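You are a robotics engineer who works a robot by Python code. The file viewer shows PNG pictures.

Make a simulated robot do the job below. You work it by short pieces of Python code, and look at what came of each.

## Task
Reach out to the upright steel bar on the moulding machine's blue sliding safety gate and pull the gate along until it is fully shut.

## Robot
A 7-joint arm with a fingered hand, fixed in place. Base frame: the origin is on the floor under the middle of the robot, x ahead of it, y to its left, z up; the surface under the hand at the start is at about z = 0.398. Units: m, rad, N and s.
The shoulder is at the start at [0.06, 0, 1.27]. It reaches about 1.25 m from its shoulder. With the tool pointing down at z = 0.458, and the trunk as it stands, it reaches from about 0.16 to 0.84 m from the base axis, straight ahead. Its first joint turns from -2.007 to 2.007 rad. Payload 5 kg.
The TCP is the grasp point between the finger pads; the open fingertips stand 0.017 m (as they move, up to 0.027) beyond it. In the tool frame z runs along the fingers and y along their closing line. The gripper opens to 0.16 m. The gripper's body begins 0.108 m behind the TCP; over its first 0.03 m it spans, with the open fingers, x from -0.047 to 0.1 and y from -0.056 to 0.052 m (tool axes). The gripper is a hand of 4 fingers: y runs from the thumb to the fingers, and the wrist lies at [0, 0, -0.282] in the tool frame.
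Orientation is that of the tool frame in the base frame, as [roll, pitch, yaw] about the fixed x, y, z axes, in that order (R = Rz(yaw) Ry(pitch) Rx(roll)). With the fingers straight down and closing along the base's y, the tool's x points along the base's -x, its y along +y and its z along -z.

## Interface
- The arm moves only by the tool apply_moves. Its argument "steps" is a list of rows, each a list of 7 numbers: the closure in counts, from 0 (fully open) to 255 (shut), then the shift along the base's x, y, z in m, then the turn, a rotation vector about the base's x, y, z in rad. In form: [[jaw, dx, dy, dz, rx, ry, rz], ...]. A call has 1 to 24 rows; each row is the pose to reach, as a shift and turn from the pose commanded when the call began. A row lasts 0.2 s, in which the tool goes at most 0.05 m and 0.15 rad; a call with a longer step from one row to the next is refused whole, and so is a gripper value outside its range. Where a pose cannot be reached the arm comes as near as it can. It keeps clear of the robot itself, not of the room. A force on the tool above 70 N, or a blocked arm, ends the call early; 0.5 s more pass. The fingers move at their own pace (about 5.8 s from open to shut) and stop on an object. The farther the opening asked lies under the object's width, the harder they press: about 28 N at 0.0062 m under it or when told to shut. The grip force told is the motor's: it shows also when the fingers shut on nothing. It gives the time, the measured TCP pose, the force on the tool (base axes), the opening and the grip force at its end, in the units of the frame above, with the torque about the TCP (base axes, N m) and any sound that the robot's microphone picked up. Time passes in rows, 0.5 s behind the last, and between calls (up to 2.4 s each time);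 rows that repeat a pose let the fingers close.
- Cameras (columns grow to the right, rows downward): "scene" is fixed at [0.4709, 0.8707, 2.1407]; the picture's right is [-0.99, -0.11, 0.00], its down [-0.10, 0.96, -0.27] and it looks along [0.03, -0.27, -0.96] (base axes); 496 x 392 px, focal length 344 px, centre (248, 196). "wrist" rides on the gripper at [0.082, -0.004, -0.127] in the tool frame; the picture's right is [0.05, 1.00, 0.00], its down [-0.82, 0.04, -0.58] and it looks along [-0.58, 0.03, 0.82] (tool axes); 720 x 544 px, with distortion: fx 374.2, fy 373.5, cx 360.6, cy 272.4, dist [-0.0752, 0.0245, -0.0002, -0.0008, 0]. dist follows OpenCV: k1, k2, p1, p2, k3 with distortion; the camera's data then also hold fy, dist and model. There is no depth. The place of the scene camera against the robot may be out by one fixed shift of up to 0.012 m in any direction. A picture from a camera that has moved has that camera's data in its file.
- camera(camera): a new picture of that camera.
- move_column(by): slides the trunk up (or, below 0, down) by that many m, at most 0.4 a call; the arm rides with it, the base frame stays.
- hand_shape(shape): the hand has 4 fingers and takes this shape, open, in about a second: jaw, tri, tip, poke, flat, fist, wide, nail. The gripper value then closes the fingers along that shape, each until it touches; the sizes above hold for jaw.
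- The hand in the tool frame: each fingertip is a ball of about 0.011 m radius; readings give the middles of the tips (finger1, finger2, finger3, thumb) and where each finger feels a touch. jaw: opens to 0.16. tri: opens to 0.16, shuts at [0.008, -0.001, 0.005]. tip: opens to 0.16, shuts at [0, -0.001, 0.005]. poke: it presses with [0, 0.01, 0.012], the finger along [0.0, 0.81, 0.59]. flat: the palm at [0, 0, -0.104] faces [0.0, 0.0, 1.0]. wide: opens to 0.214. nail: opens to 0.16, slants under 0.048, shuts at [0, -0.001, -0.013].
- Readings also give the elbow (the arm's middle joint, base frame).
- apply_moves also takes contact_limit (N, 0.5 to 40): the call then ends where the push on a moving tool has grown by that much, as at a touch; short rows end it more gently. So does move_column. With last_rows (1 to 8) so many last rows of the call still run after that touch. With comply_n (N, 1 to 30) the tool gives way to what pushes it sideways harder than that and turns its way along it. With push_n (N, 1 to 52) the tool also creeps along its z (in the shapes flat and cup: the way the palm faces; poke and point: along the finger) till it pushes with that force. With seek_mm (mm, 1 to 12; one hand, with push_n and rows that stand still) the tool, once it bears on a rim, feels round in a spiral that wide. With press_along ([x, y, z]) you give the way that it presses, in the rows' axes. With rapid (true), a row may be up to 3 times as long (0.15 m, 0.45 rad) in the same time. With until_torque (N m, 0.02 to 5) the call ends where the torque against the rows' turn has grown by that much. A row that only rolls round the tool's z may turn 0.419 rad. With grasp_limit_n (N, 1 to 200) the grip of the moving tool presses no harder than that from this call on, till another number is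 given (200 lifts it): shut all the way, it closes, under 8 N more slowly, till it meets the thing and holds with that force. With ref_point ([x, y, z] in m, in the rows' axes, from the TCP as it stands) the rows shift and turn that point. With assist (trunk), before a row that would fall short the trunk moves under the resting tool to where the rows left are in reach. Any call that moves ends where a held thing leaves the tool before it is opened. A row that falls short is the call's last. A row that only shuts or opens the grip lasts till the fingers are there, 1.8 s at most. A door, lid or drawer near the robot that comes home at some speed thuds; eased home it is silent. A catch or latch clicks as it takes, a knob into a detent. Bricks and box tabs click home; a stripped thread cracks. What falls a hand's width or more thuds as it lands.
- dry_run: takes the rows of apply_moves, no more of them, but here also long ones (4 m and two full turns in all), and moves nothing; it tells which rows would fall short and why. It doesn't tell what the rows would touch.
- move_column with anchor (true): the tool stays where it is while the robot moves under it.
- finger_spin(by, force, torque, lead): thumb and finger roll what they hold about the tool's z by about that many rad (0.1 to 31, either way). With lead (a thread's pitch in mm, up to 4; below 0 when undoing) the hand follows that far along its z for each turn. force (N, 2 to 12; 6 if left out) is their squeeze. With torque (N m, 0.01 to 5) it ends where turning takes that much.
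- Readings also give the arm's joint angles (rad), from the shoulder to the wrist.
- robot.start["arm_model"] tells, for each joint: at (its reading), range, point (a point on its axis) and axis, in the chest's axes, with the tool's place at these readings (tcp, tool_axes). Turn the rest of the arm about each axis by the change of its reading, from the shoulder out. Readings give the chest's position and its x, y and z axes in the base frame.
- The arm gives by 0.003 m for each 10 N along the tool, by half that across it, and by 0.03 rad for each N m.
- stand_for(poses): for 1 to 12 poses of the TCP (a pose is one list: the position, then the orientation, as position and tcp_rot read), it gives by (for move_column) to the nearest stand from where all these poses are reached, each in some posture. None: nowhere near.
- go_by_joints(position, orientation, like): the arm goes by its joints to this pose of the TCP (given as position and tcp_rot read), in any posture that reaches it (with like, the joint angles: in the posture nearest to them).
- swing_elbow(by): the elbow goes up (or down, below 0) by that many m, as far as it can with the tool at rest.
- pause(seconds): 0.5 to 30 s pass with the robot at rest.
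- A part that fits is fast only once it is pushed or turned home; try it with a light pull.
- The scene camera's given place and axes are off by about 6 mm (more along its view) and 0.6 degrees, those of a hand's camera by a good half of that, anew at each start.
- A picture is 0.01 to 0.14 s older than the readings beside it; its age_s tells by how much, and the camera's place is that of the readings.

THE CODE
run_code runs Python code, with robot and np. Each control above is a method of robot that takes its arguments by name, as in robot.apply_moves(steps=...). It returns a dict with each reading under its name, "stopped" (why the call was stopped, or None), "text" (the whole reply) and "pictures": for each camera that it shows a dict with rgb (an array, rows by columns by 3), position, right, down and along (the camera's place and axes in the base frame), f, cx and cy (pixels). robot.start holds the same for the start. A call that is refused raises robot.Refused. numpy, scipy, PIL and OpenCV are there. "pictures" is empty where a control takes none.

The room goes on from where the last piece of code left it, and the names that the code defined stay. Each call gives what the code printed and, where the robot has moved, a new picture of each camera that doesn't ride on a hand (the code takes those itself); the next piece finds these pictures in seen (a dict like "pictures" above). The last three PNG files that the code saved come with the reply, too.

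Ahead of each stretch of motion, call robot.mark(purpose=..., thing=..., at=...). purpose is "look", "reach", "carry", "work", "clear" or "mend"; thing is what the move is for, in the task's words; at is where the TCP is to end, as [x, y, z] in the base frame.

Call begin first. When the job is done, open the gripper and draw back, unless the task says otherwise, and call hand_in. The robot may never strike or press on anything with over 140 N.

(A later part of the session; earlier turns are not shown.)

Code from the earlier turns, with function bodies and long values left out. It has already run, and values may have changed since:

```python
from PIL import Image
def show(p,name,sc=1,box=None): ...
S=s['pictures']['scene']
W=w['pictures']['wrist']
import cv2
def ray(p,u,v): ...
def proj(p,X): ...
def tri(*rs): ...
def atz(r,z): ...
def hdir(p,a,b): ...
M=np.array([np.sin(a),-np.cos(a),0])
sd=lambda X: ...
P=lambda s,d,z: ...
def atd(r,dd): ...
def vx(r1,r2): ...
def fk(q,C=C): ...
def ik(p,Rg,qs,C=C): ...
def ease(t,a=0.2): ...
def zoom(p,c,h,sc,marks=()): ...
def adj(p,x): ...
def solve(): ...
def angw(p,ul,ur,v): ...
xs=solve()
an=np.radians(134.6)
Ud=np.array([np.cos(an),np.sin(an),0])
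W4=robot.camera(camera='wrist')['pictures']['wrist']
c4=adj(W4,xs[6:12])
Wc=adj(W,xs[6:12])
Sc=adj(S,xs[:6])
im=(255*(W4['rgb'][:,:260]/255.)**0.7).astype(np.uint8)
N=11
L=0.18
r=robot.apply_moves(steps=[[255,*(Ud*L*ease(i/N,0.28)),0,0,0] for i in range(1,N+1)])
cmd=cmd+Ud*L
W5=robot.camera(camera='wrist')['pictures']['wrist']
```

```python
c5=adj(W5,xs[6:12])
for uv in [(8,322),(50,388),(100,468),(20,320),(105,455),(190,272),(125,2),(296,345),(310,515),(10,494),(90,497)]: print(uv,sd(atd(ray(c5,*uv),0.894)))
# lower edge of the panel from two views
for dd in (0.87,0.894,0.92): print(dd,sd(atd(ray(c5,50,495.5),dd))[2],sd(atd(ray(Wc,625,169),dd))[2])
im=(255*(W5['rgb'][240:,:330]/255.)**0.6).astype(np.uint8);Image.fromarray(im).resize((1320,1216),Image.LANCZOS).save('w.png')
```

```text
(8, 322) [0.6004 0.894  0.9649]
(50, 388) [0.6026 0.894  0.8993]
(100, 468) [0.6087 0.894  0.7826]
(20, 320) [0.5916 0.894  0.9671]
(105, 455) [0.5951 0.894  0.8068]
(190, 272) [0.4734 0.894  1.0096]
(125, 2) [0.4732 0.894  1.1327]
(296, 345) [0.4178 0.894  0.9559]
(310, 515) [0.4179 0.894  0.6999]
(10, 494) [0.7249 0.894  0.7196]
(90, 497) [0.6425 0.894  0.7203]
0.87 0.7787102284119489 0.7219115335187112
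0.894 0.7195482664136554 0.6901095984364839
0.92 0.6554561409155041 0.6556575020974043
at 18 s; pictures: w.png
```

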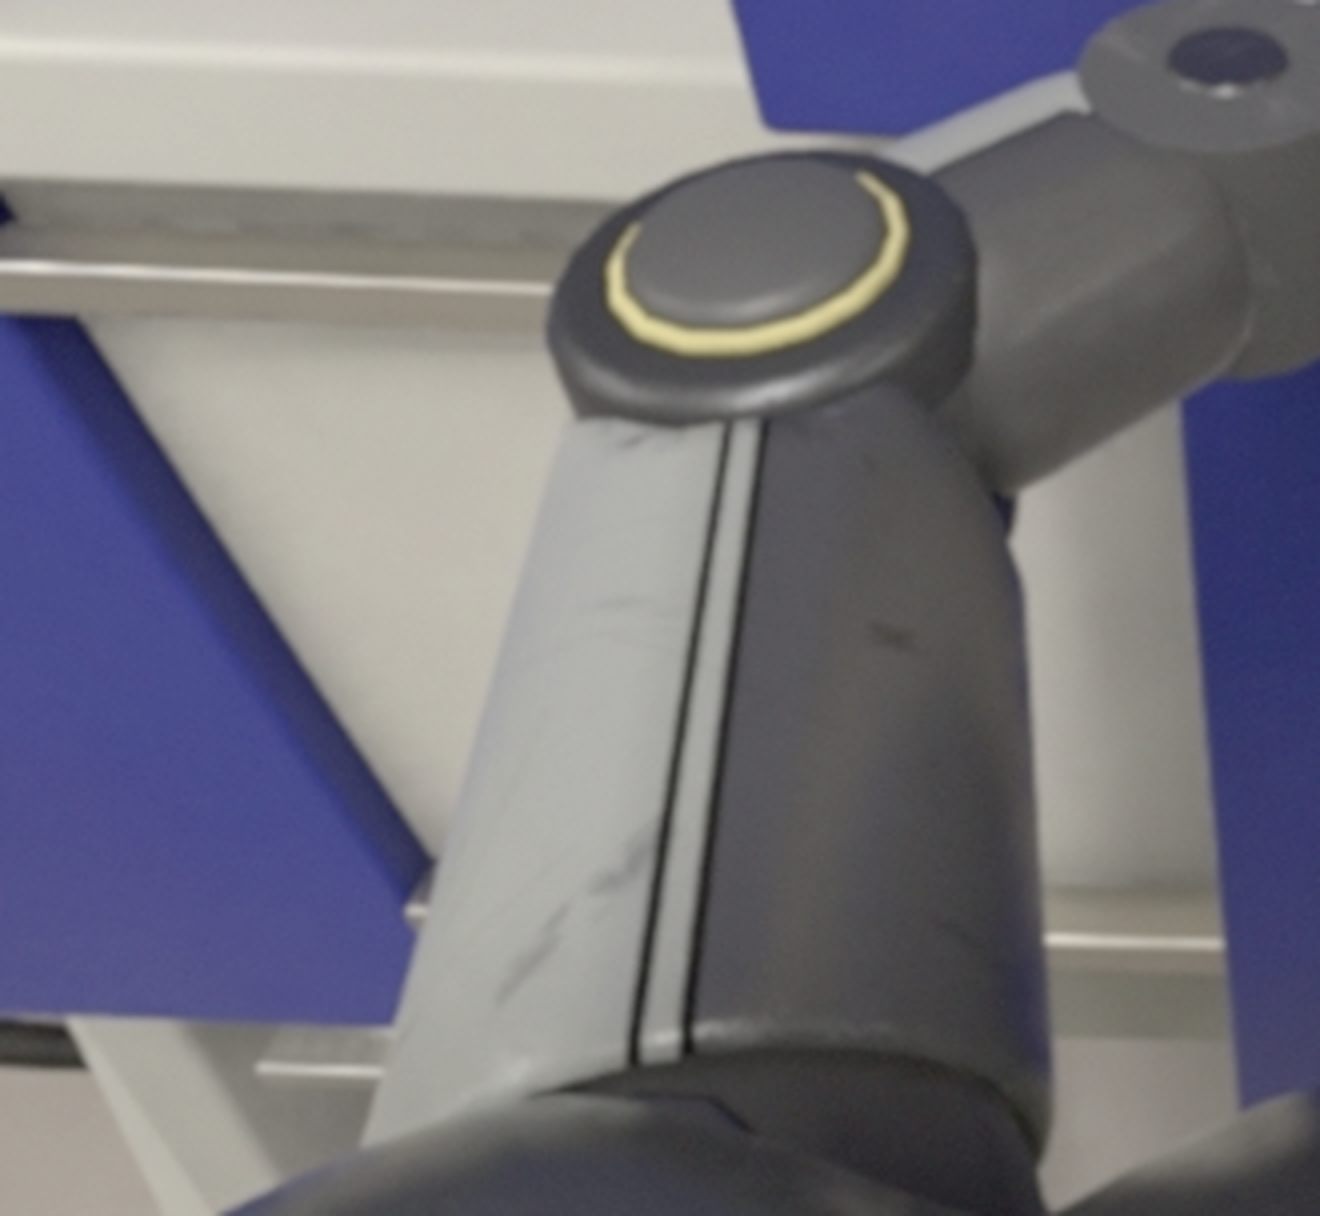

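```python
N=7;L=0.09;dv=Ud*L+0.002*M
r=robot.apply_moves(steps=[[255,*(dv*ease(i/N,0.3)),0,0,0] for i in range(1,N+1)]);print(r['text']);cmd=cmd+dv
print(sd(np.array(r['position'])),sd(np.array(r['contact_force'])))
W6=robot.camera(camera='wrist')['pictures']['wrist'];show(W6,'w.png',2)
```

```text
t: 19.5
position: [0.2817, 0.9333, 1.0491]
tcp_rot: [0.803, -1.564, 3.113]
contact_force: [13.6, 3.5, -0.1]
moment: [0.03, 0.0, 0.18]
finger_gap: 0.0122
grip_force: 28.1
shape: jaw
fingertips: [[0.0303, 0.0165, 0.0069], [0.0003, 0.0163, 0.0065], [-0.0294, 0.0163, 0.0059], [-0.0002, -0.0079, -0.0005]]
touch: [[0.0304, 0.0173, -0.0048], [0.0005, 0.0163, -0.0059], [-0.0302, 0.0162, -0.0042], [0.0002, -0.0007, -0.0064]]
joint angles: [-0.995, 1.412, 0.878, 1.48, 0.258, -1.555, 0.658]
elbow: [0.3049, 0.4357, 1.3222]
joints allow a turn about the tool's z of: [1.92, -4.189]
trunk travel left (down, up): [-0.625, 0.365]
chest position: [0.0012, 0.0002, 1.2703]
chest axes: [[1.0, 0.0002, -0.0009], [-0.0002, 1.0, -0.0008], [0.0009, 0.0008, 1.0]]
[0.4682 0.8551 1.0491] [-7.036  12.1534 -0.1   ]
at 20 s; pictures: scene, w.png
```

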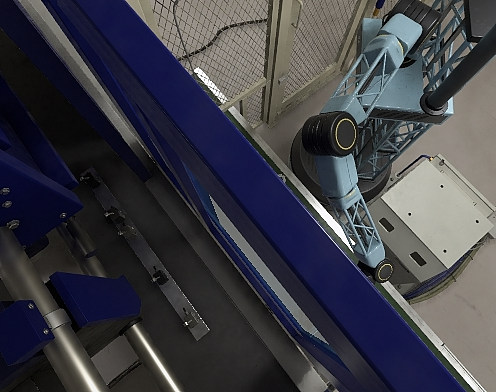

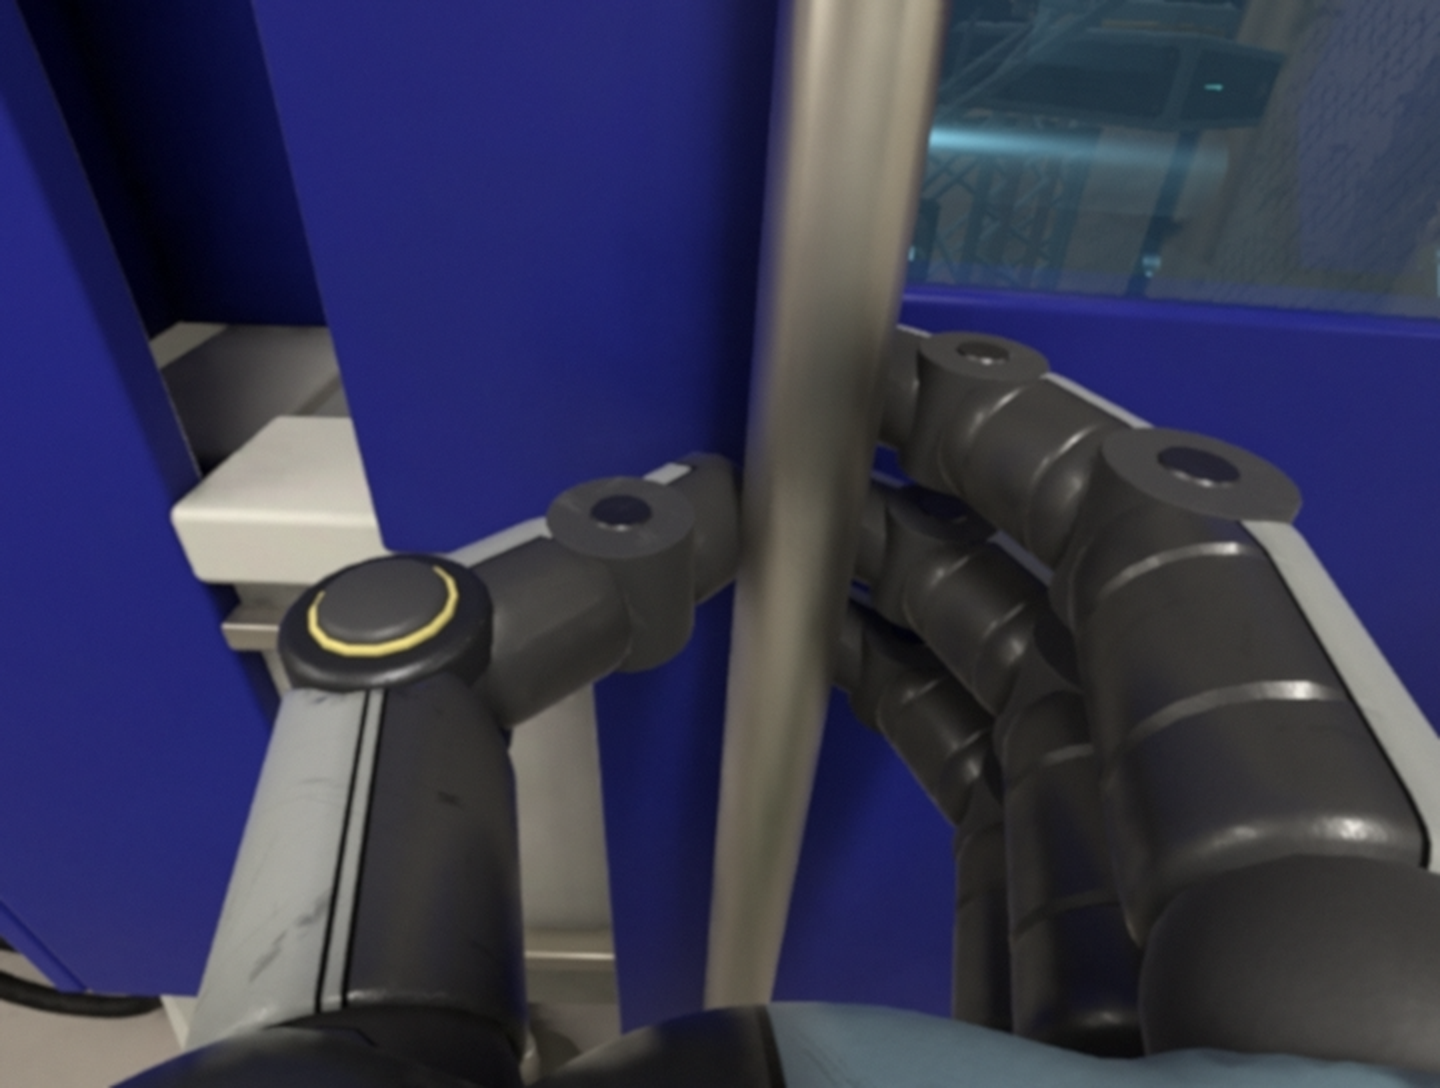

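```python
c6=adj(W6,xs[6:12])
print(sd(atd(ray(c6,192,274),0.894)),sd(atd(ray(c6,0,52),0.92)),sd(atd(ray(c6,125,340),0.92)))
N=24;L=0.12
robot.mark(purpose='work',thing='pull the sliding safety gate shut by its steel bar',at=list(cmd+Ud*0.07))
r=robot.apply_moves(steps=[[255,*(Ud*L*i/N),0,0,0] for i in range(1,N+1)],contact_limit=18);print(r['text'])
print(sd(np.array(r['position'])),sd(np.array(r['contact_force'])))
W7=robot.camera(camera='wrist')['pictures']['wrist'];show(W7,'w.png',2)
```

```text
[0.5639 0.894  1.009 ] [0.6422 0.92   1.112 ] [0.6417 0.92   0.9267]
t: 25.1
position: [0.2101, 1.0146, 1.05]
tcp_rot: [0.112, -1.565, -2.474]
contact_force: [11.1, -4.2, 0.1]
moment: [0.01, 0.0, 0.22]
finger_gap: 0.0052
grip_force: 27.7
shape: jaw
fingertips: [[0.03, 0.0095, 0.0047], [0.0007, 0.0138, 0.0058], [-0.03, 0.0099, 0.0049], [-0.0002, -0.0025, -0.0027]]
touch: [[0.0301, 0.0192, -0.0117], -, [-0.03, 0.0187, -0.0118], -]
joint angles: [-1.182, 1.491, 0.902, 1.175, 0.304, -1.464, 0.572]
elbow: [0.2167, 0.4764, 1.2839]
joints allow a turn about the tool's z of: [1.571, -4.014]
trunk travel left (down, up): [-0.625, 0.365]
chest position: [-0.0003, 0.0003, 1.2695]
chest axes: [[1.0, 0.0016, -0.0006], [-0.0016, 1.0, -0.0003], [0.0006, 0.0003, 1.0]]
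heard: thud
stopped in row 24: the force on the tool changed by as much as was asked; the commanded pose now lies on the row's line, as far along as the tool got
[0.5764 0.861  1.05  ] [-10.7757   4.9733   0.1   ]
at 25 s; pictures: scene, w.png
```

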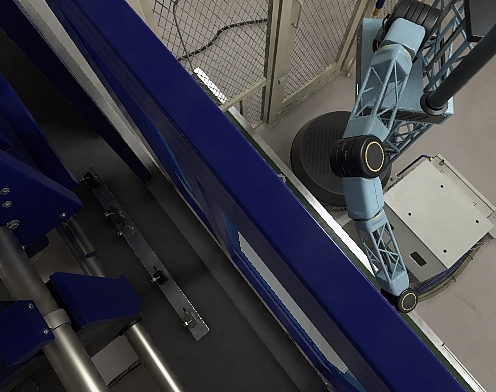

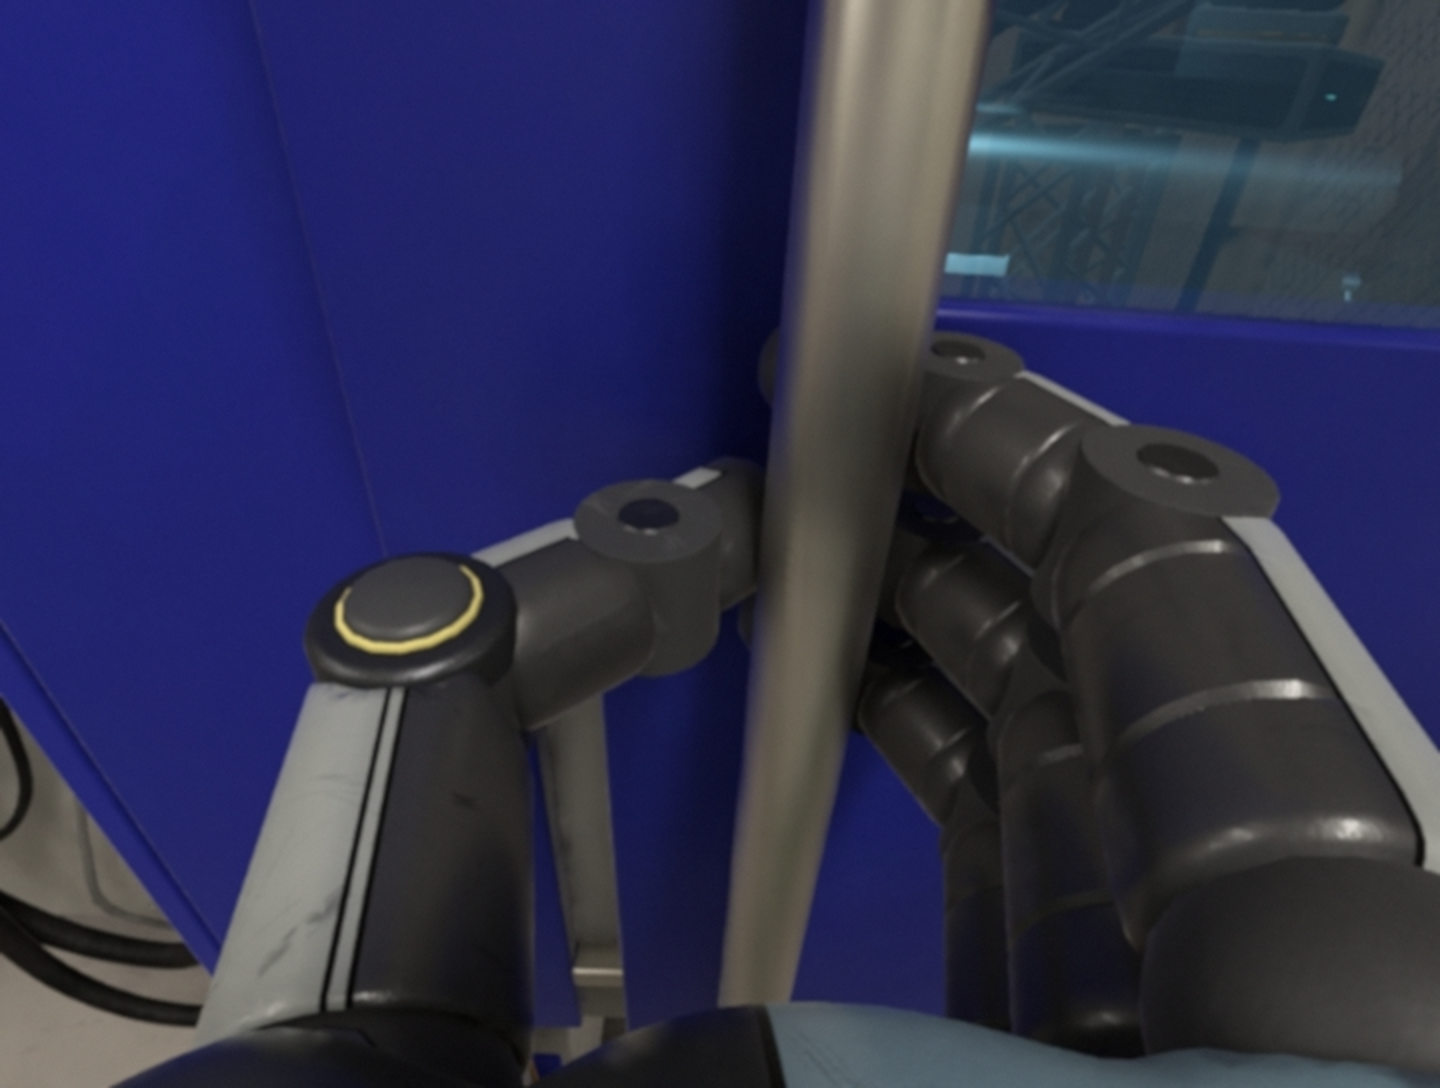

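```python
S7=seen['scene'];r7=r
r=robot.apply_moves(steps=[[255,*(Ud*0.003*i),0,0,0] for i in range(1,8)],contact_limit=24);print(r['text'])
print(sd(np.array(r['position'])),sd(np.array(r['contact_force'])))
W8=robot.camera(camera='wrist')['pictures']['wrist'];show(W8,'w.png',2)
S8=robot.camera(camera='scene')['pictures']['scene']
def slot(p,vs=(420,440,460,500)):
    c=adj(p,xs[6:12]);out=[]
    for v in vs:
        row=p['rgb'][v-1:v+2].astype(float).mean(0);b=row[:,2]-row[:,0]
        e=[u+(b[u]-25)/(b[u]-b[u+1]) for u in range(265,345) if (b[u]-25)*(b[u+1]-25)<0]
        out.append([round(float(sd(atd(ray(c,u,v),0.894))[0]),4) for u in e])
    return out
print(slot(W7));print(slot(W8))
```

```text
t: 26.8
position: [0.2128, 1.0167, 1.0497]
tcp_rot: [0.095, -1.566, -2.455]
contact_force: [15.2, -12.3, 0.3]
moment: [0.01, 0.02, 0.41]
finger_gap: 0.0019
grip_force: 28.2
shape: jaw
fingertips: [[0.0306, 0.0072, 0.0042], [0.0001, 0.0133, 0.0067], [-0.0305, 0.0068, 0.0042], [0.0002, -0.0006, -0.0021]]
touch: [[0.0305, 0.0223, -0.0193], -, [-0.0299, 0.0222, -0.02], -]
joint angles: [-1.185, 1.492, 0.899, 1.164, 0.302, -1.452, 0.572]
elbow: [0.2138, 0.4746, 1.2792]
joints allow a turn about the tool's z of: [1.571, -4.014]
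trunk travel left (down, up): [-0.625, 0.365]
chest position: [0.0008, -0.0005, 1.2701]
chest axes: [[1.0, 0.0016, -0.001], [-0.0016, 1.0, 0.0005], [0.001, -0.0005, 1.0]]
stopped in row 5: the held thing left the tool; the commanded pose is now the measured one
[0.576  0.8644 1.0497] [-19.4268   2.2202   0.3   ]
[[0.6429, 0.6366, 0.6133], [0.6454, 0.6367, 0.6132], [0.6484, 0.6369, 0.6129], [0.6566, 0.638, 0.6127]]
[[0.6402, 0.6377, 0.6148], [0.6431, 0.6377, 0.6148], [0.6465, 0.6377, 0.6147], [0.6557, 0.6383, 0.6142]]
at 27 s; pictures: scene, w.png
```

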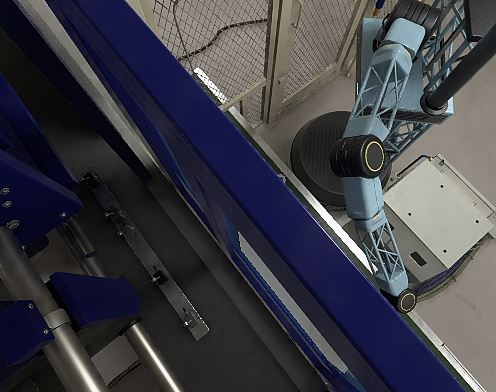

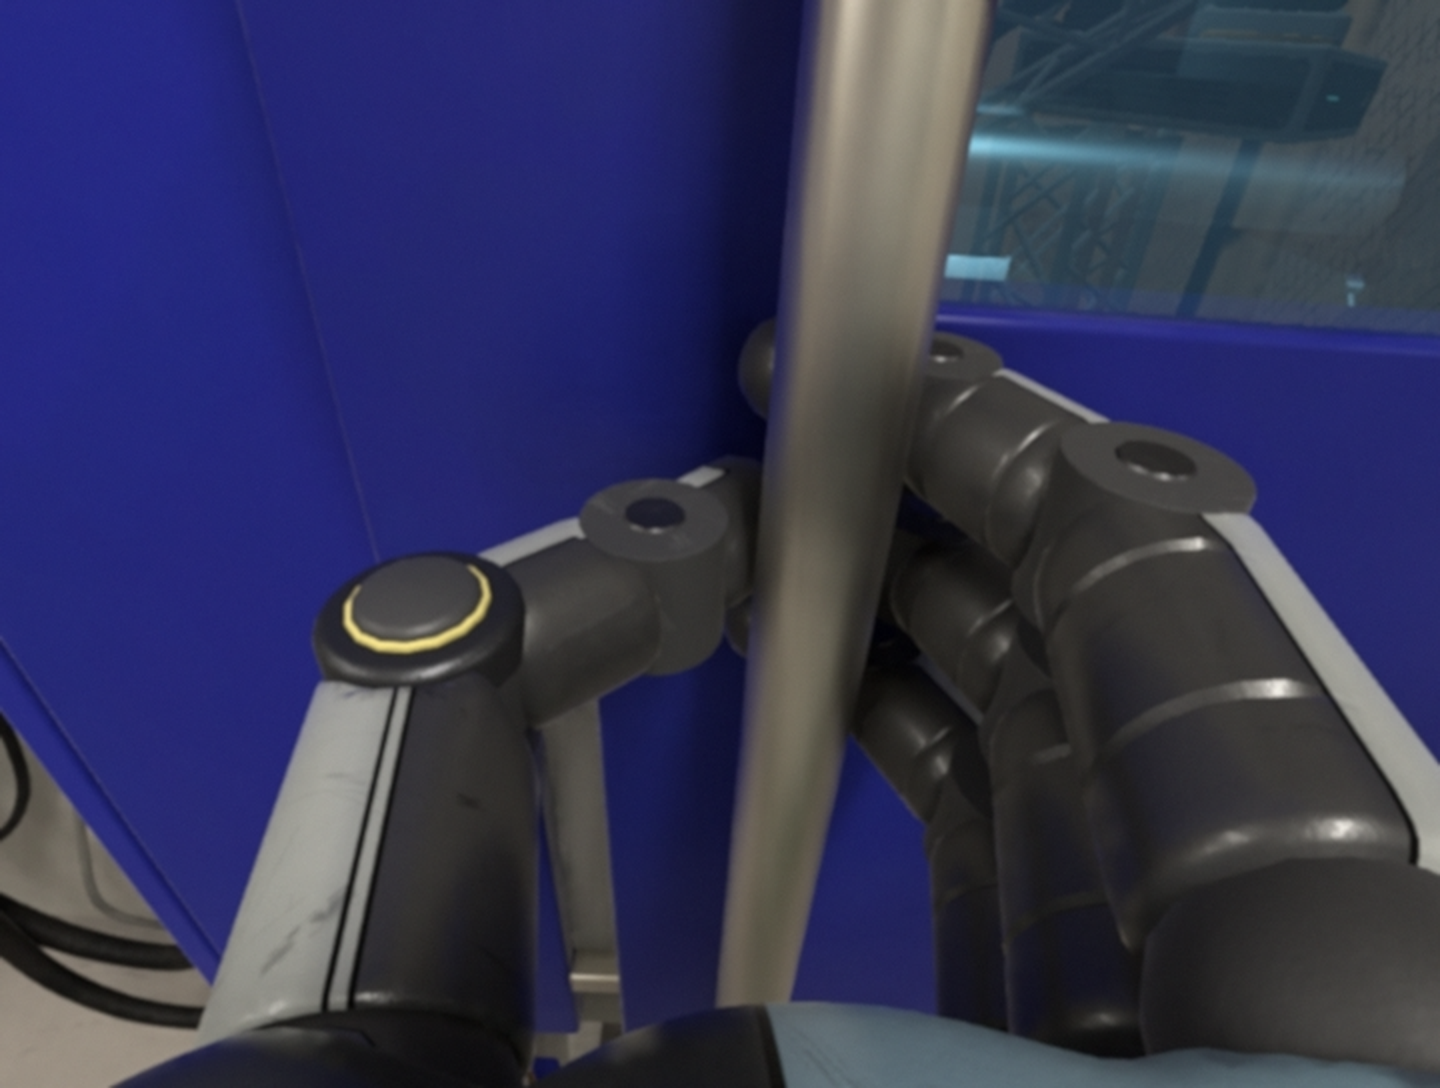

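```python
pc=np.array(r['position'])
robot.mark(purpose='clear',thing='upright steel bar on the safety gate',at=list(pc+P(-0.03,-0.2,0)))
r=robot.apply_moves(steps=[[130,0,0,0,0,0,0]]);print(r['text'])
print(sd(np.array(r['position'])),sd(np.array(r['contact_force'])))
W9=robot.camera(camera='wrist')['pictures']['wrist'];show(W9,'w.png',1.5);print(slot(W9))
```

```text
t: 28.9
position: [0.2136, 1.0172, 1.0486]
tcp_rot: [0.234, -1.567, -2.594]
contact_force: [-0.1, 0.6, -0.1]
mean force: [-0.12, -0.08, 0.14]
moment: [-0.02, 0.0, -0.02]
finger_gap: 0.0778
grip_force: 0.1
shape: jaw
fingertips: [[0.0298, 0.0496, 0.0067], [-0.0001, 0.0504, 0.0063], [-0.0302, 0.0494, 0.0061], [0.0004, -0.0521, 0.0041]]
joint angles: [-1.185, 1.492, 0.901, 1.164, 0.302, -1.452, 0.572]
elbow: [0.2192, 0.4766, 1.2821]
joints allow a turn about the tool's z of: [1.571, -4.014]
trunk travel left (down, up): [-0.625, 0.365]
chest position: [0.0001, 0.0002, 1.2691]
chest axes: [[1.0, -0.0001, 0.0], [0.0001, 1.0, -0.0005], [0.0, 0.0005, 1.0]]
[0.5758 0.8653 1.0486] [ 0.498   0.3492 -0.1   ]
[[0.6385, 0.6162], [0.6388, 0.6161], [0.639, 0.616], [0.6397, 0.6157]]
at 29 s; pictures: scene, w.png
```

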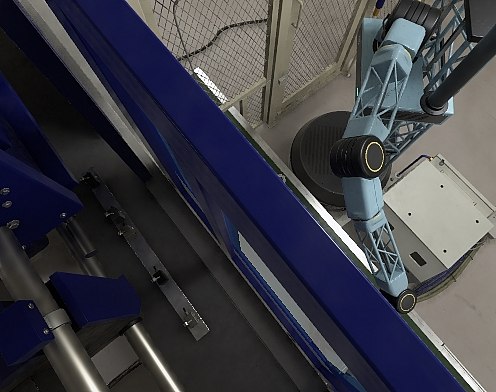

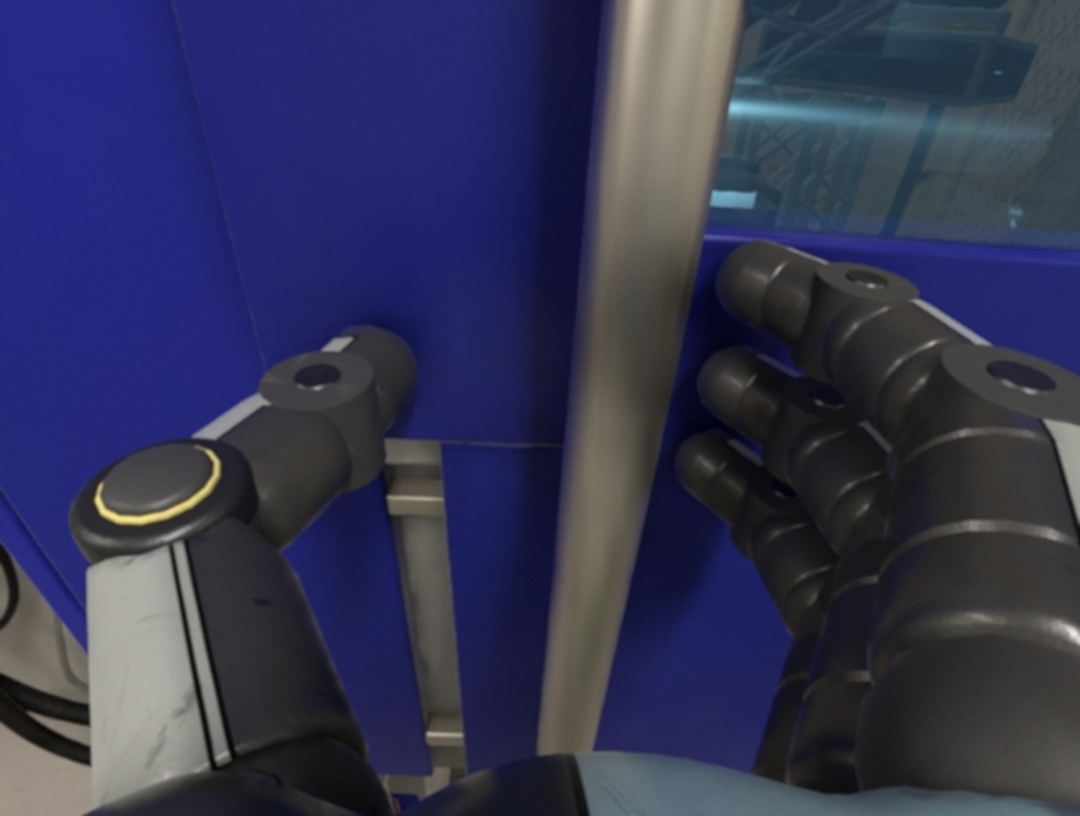

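```python
N=12;dv=P(-0.03,-0.2,0)
r=robot.apply_moves(steps=[[int(130*(1-i/N)),*(dv*ease(i/N,0.35)),0,0,0] for i in range(1,N+1)]);print(r['text'])
print(sd(np.array(r['position'])))
W10=robot.camera(camera='wrist')['pictures']['wrist'];show(W10,'w.png',2);print(slot(W10,(280,320,350,410)))
S10=robot.camera(camera='scene')['pictures']['scene']
g=lambda p:cv2.cvtColor(p['rgb'],cv2.COLOR_RGB2GRAY)[190:290,200:290].astype(np.float32)
print(cv2.phaseCorrelate(g(S7),g(S8)),cv2.phaseCorrelate(g(S8),g(S10)))
```

```text
t: 31.7
position: [0.0859, 0.8573, 1.0483]
tcp_rot: [0.356, -1.566, -2.727]
contact_force: [0.4, -0.9, -0.6]
moment: [-0.03, -0.02, 0.01]
finger_gap: 0.1256
grip_force: 0.1
shape: jaw
fingertips: [[0.0293, 0.0764, 0.0067], [-0.0002, 0.0755, 0.0067], [-0.0297, 0.0767, 0.0071], [-0.0007, -0.0773, 0.0035]]
joint angles: [-1.19, 1.431, 0.942, 1.639, 0.363, -1.89, 0.668]
elbow: [0.2155, 0.4753, 1.3159]
joints allow a turn about the tool's z of: [1.396, -3.84]
trunk travel left (down, up): [-0.625, 0.365]
chest position: [0.0002, 0.0002, 1.2691]
chest axes: [[1.0, 0.0, -0.0001], [0.0, 1.0, -0.0004], [0.0001, 0.0004, 1.0]]
[0.5513 0.6622 1.0483]
[[0.6389, 0.5774], [0.6392, 0.6137, 0.5781], [0.6402, 0.6131, 0.5785], []]
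((-0.012381056019464154, -0.015699619534345288), 0.9990023752848307) ((0.011047738465805423, -0.008809060677052116), 0.9996181530687545)
at 32 s; pictures: scene, w.png
```

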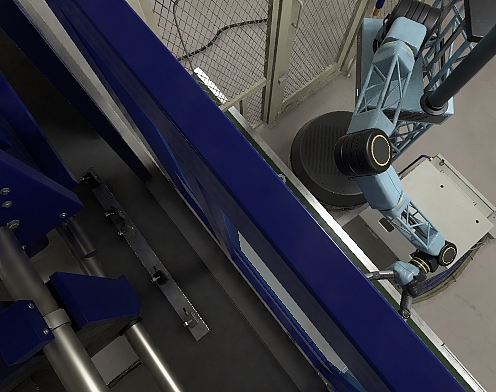

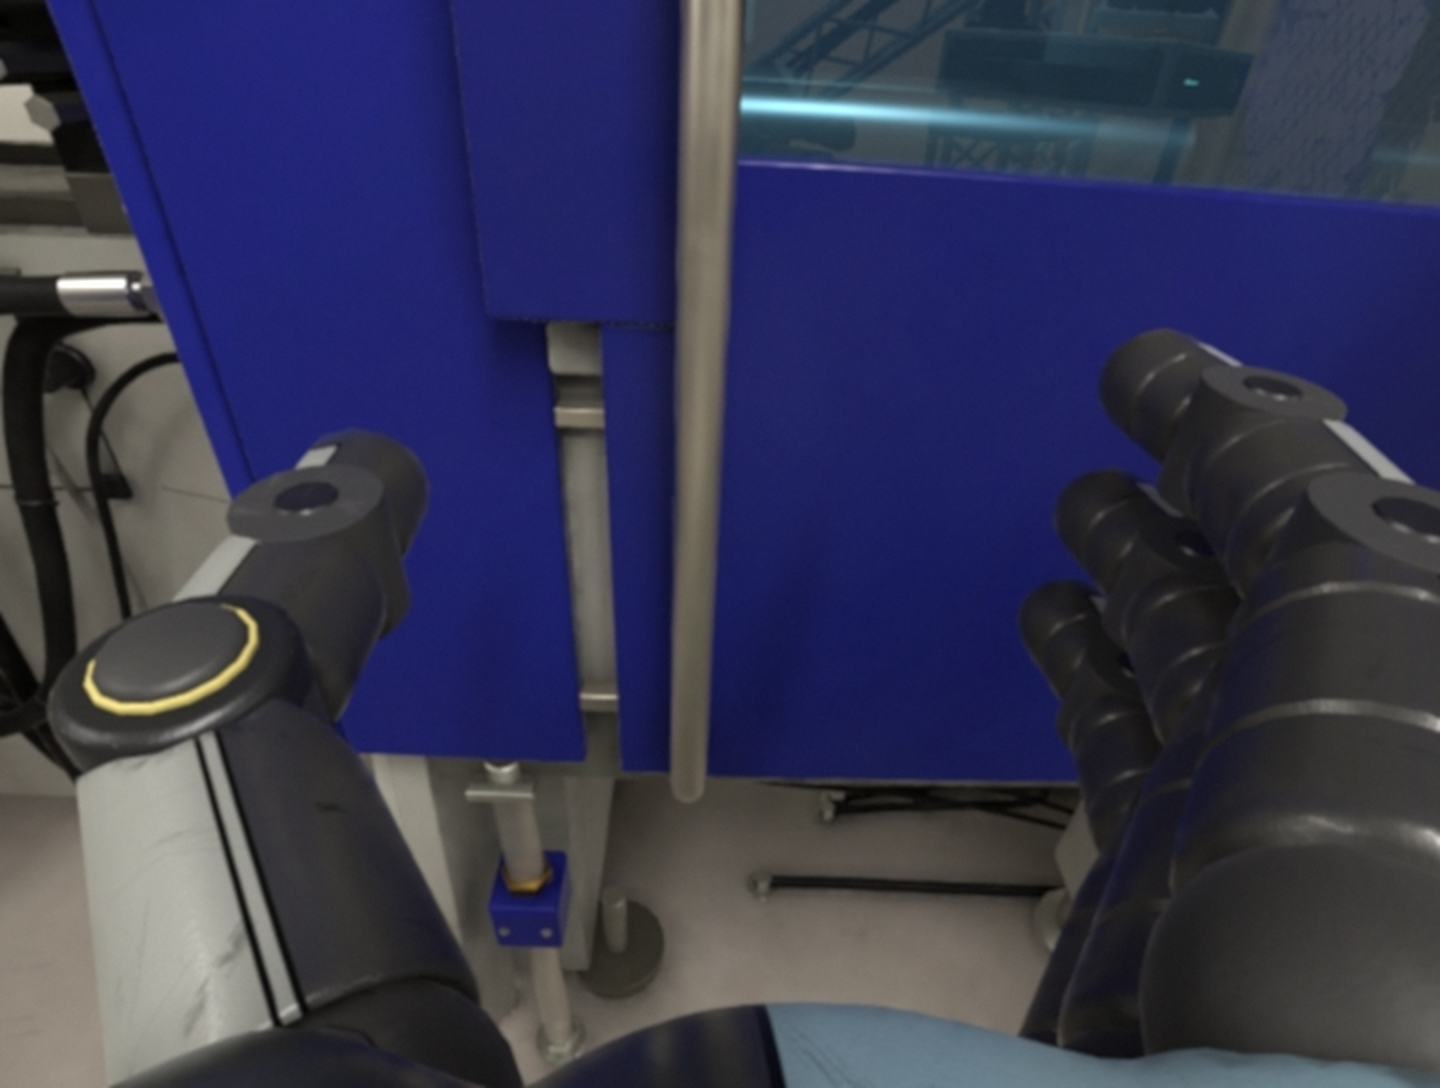

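```python
acc=np.mean([robot.camera(camera='scene')['pictures']['scene']['rgb'].astype(float) for _ in range(4)],0)
def br(a): return (255*np.clip(a/160.,0,1)**0.6).astype(np.uint8)
A=cv2.resize(br(acc)[0:300,0:280],None,fx=4,fy=4,interpolation=cv2.INTER_CUBIC)
for s_ in (-0.3,-0.2,-0.1):
    for z in (1.0,1.3,1.6):
        u,v=proj(Sc,P(s_,0.917,z));cv2.drawMarker(A,(int(u*4),int(v*4)),(255,0,0),0,8,1);cv2.putText(A,f'{s_},{z}',(int(u*4)+6,int(v*4)),0,0.4,(255,255,0))
Image.fromarray(A).save('s.png')
c10=adj(W10,xs[6:12])
for uv in [(244,158),(273,162),(300,162),(292,380),(310,385)]: print(uv,sd(atd(ray(c10,*uv),0.894)),sd(atd(ray(c10,*uv),0.92)))
show(W10,'w.png',4,(200,120,400,420))
```

```text
(244, 158) [0.6672 0.894  1.0109] [0.675  0.92   1.0023]
(273, 162) [0.6393 0.894  1.0079] [0.6451 0.92   0.999 ]
(300, 162) [0.613  0.894  1.0088] [0.6169 0.92   1.0001]
(292, 380) [0.6403 0.894  0.684 ] [0.6462 0.92   0.6515]
(310, 385) [0.6143 0.894  0.6739] [0.6182 0.92   0.6407]
at 32 s; pictures: s.png, w.png
```

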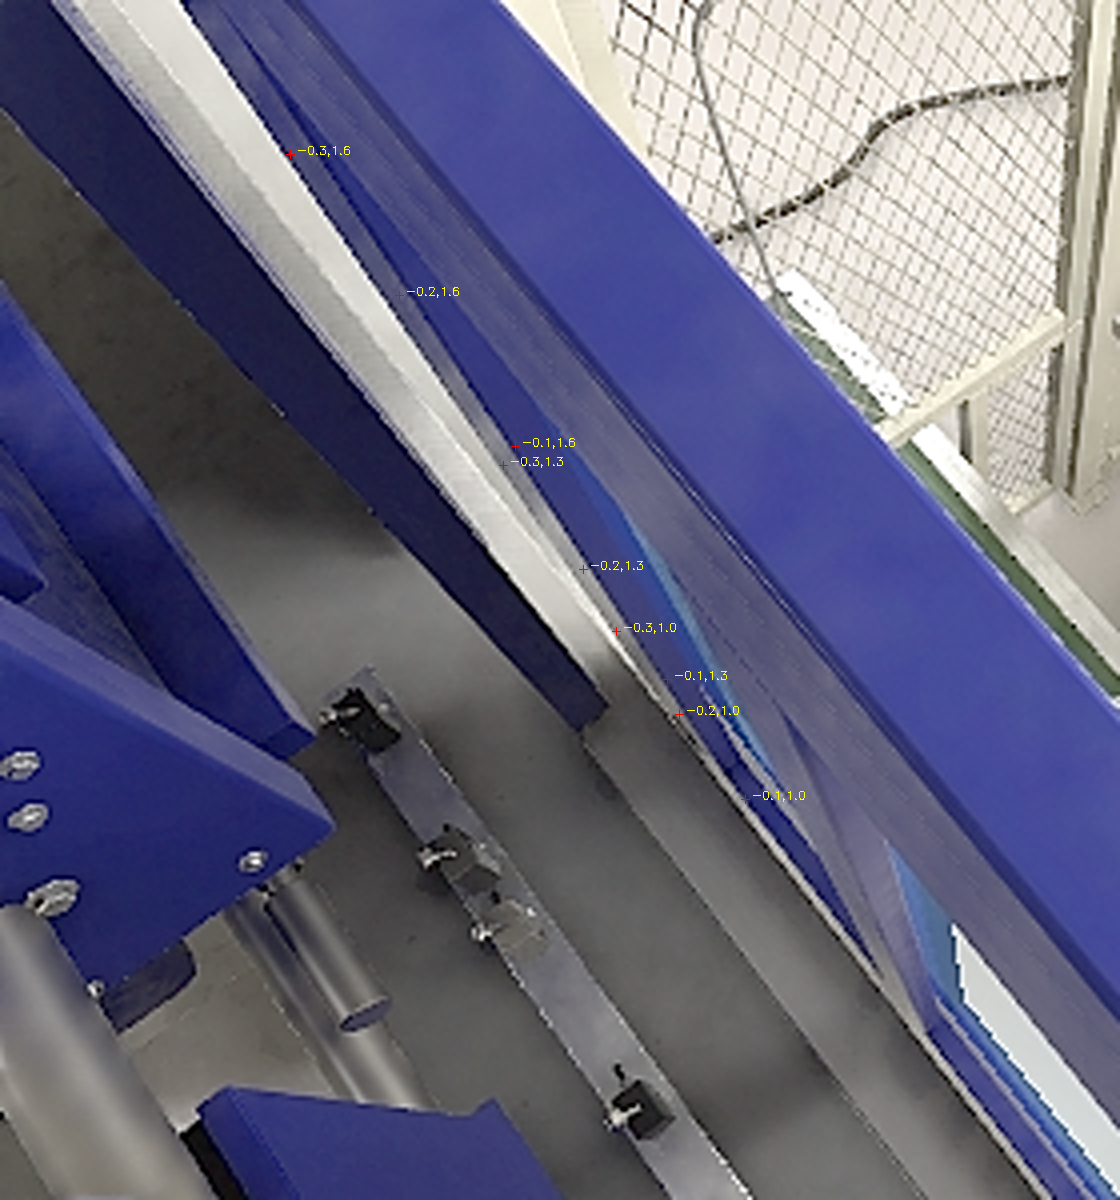

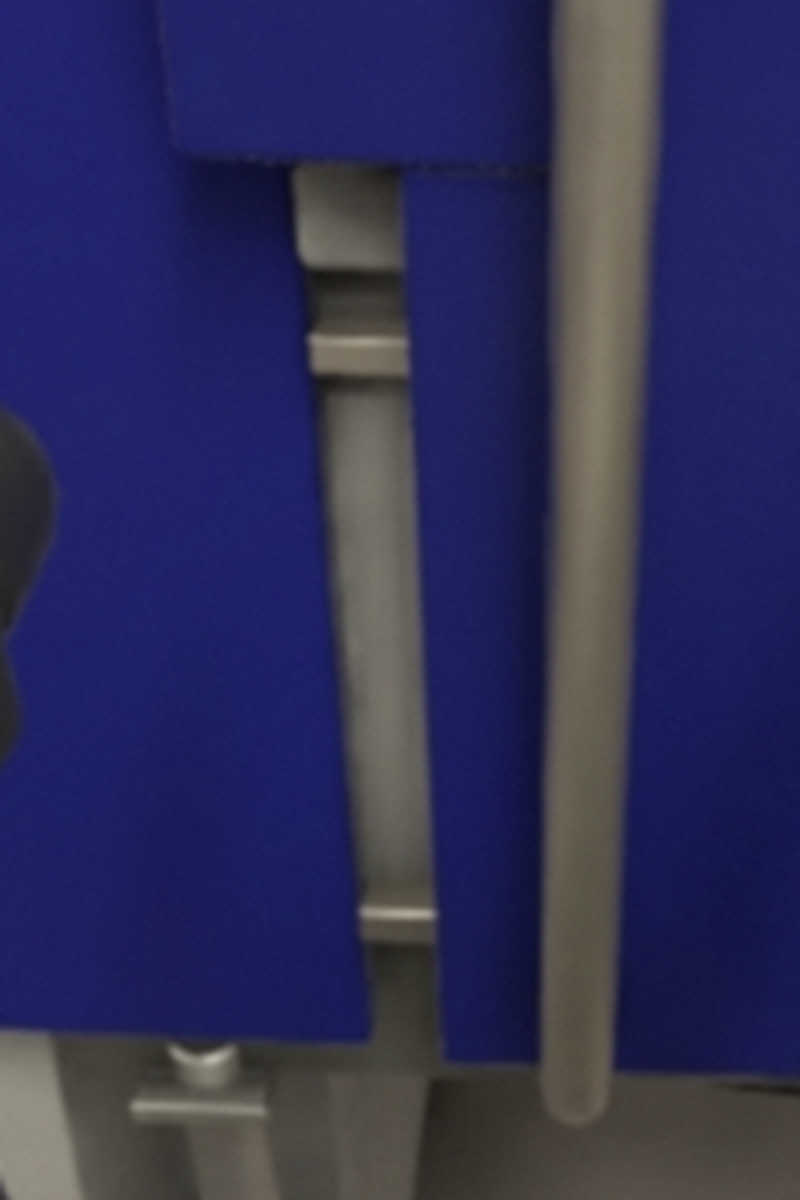

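Request:
hand_in()

```text
Handed in.
```

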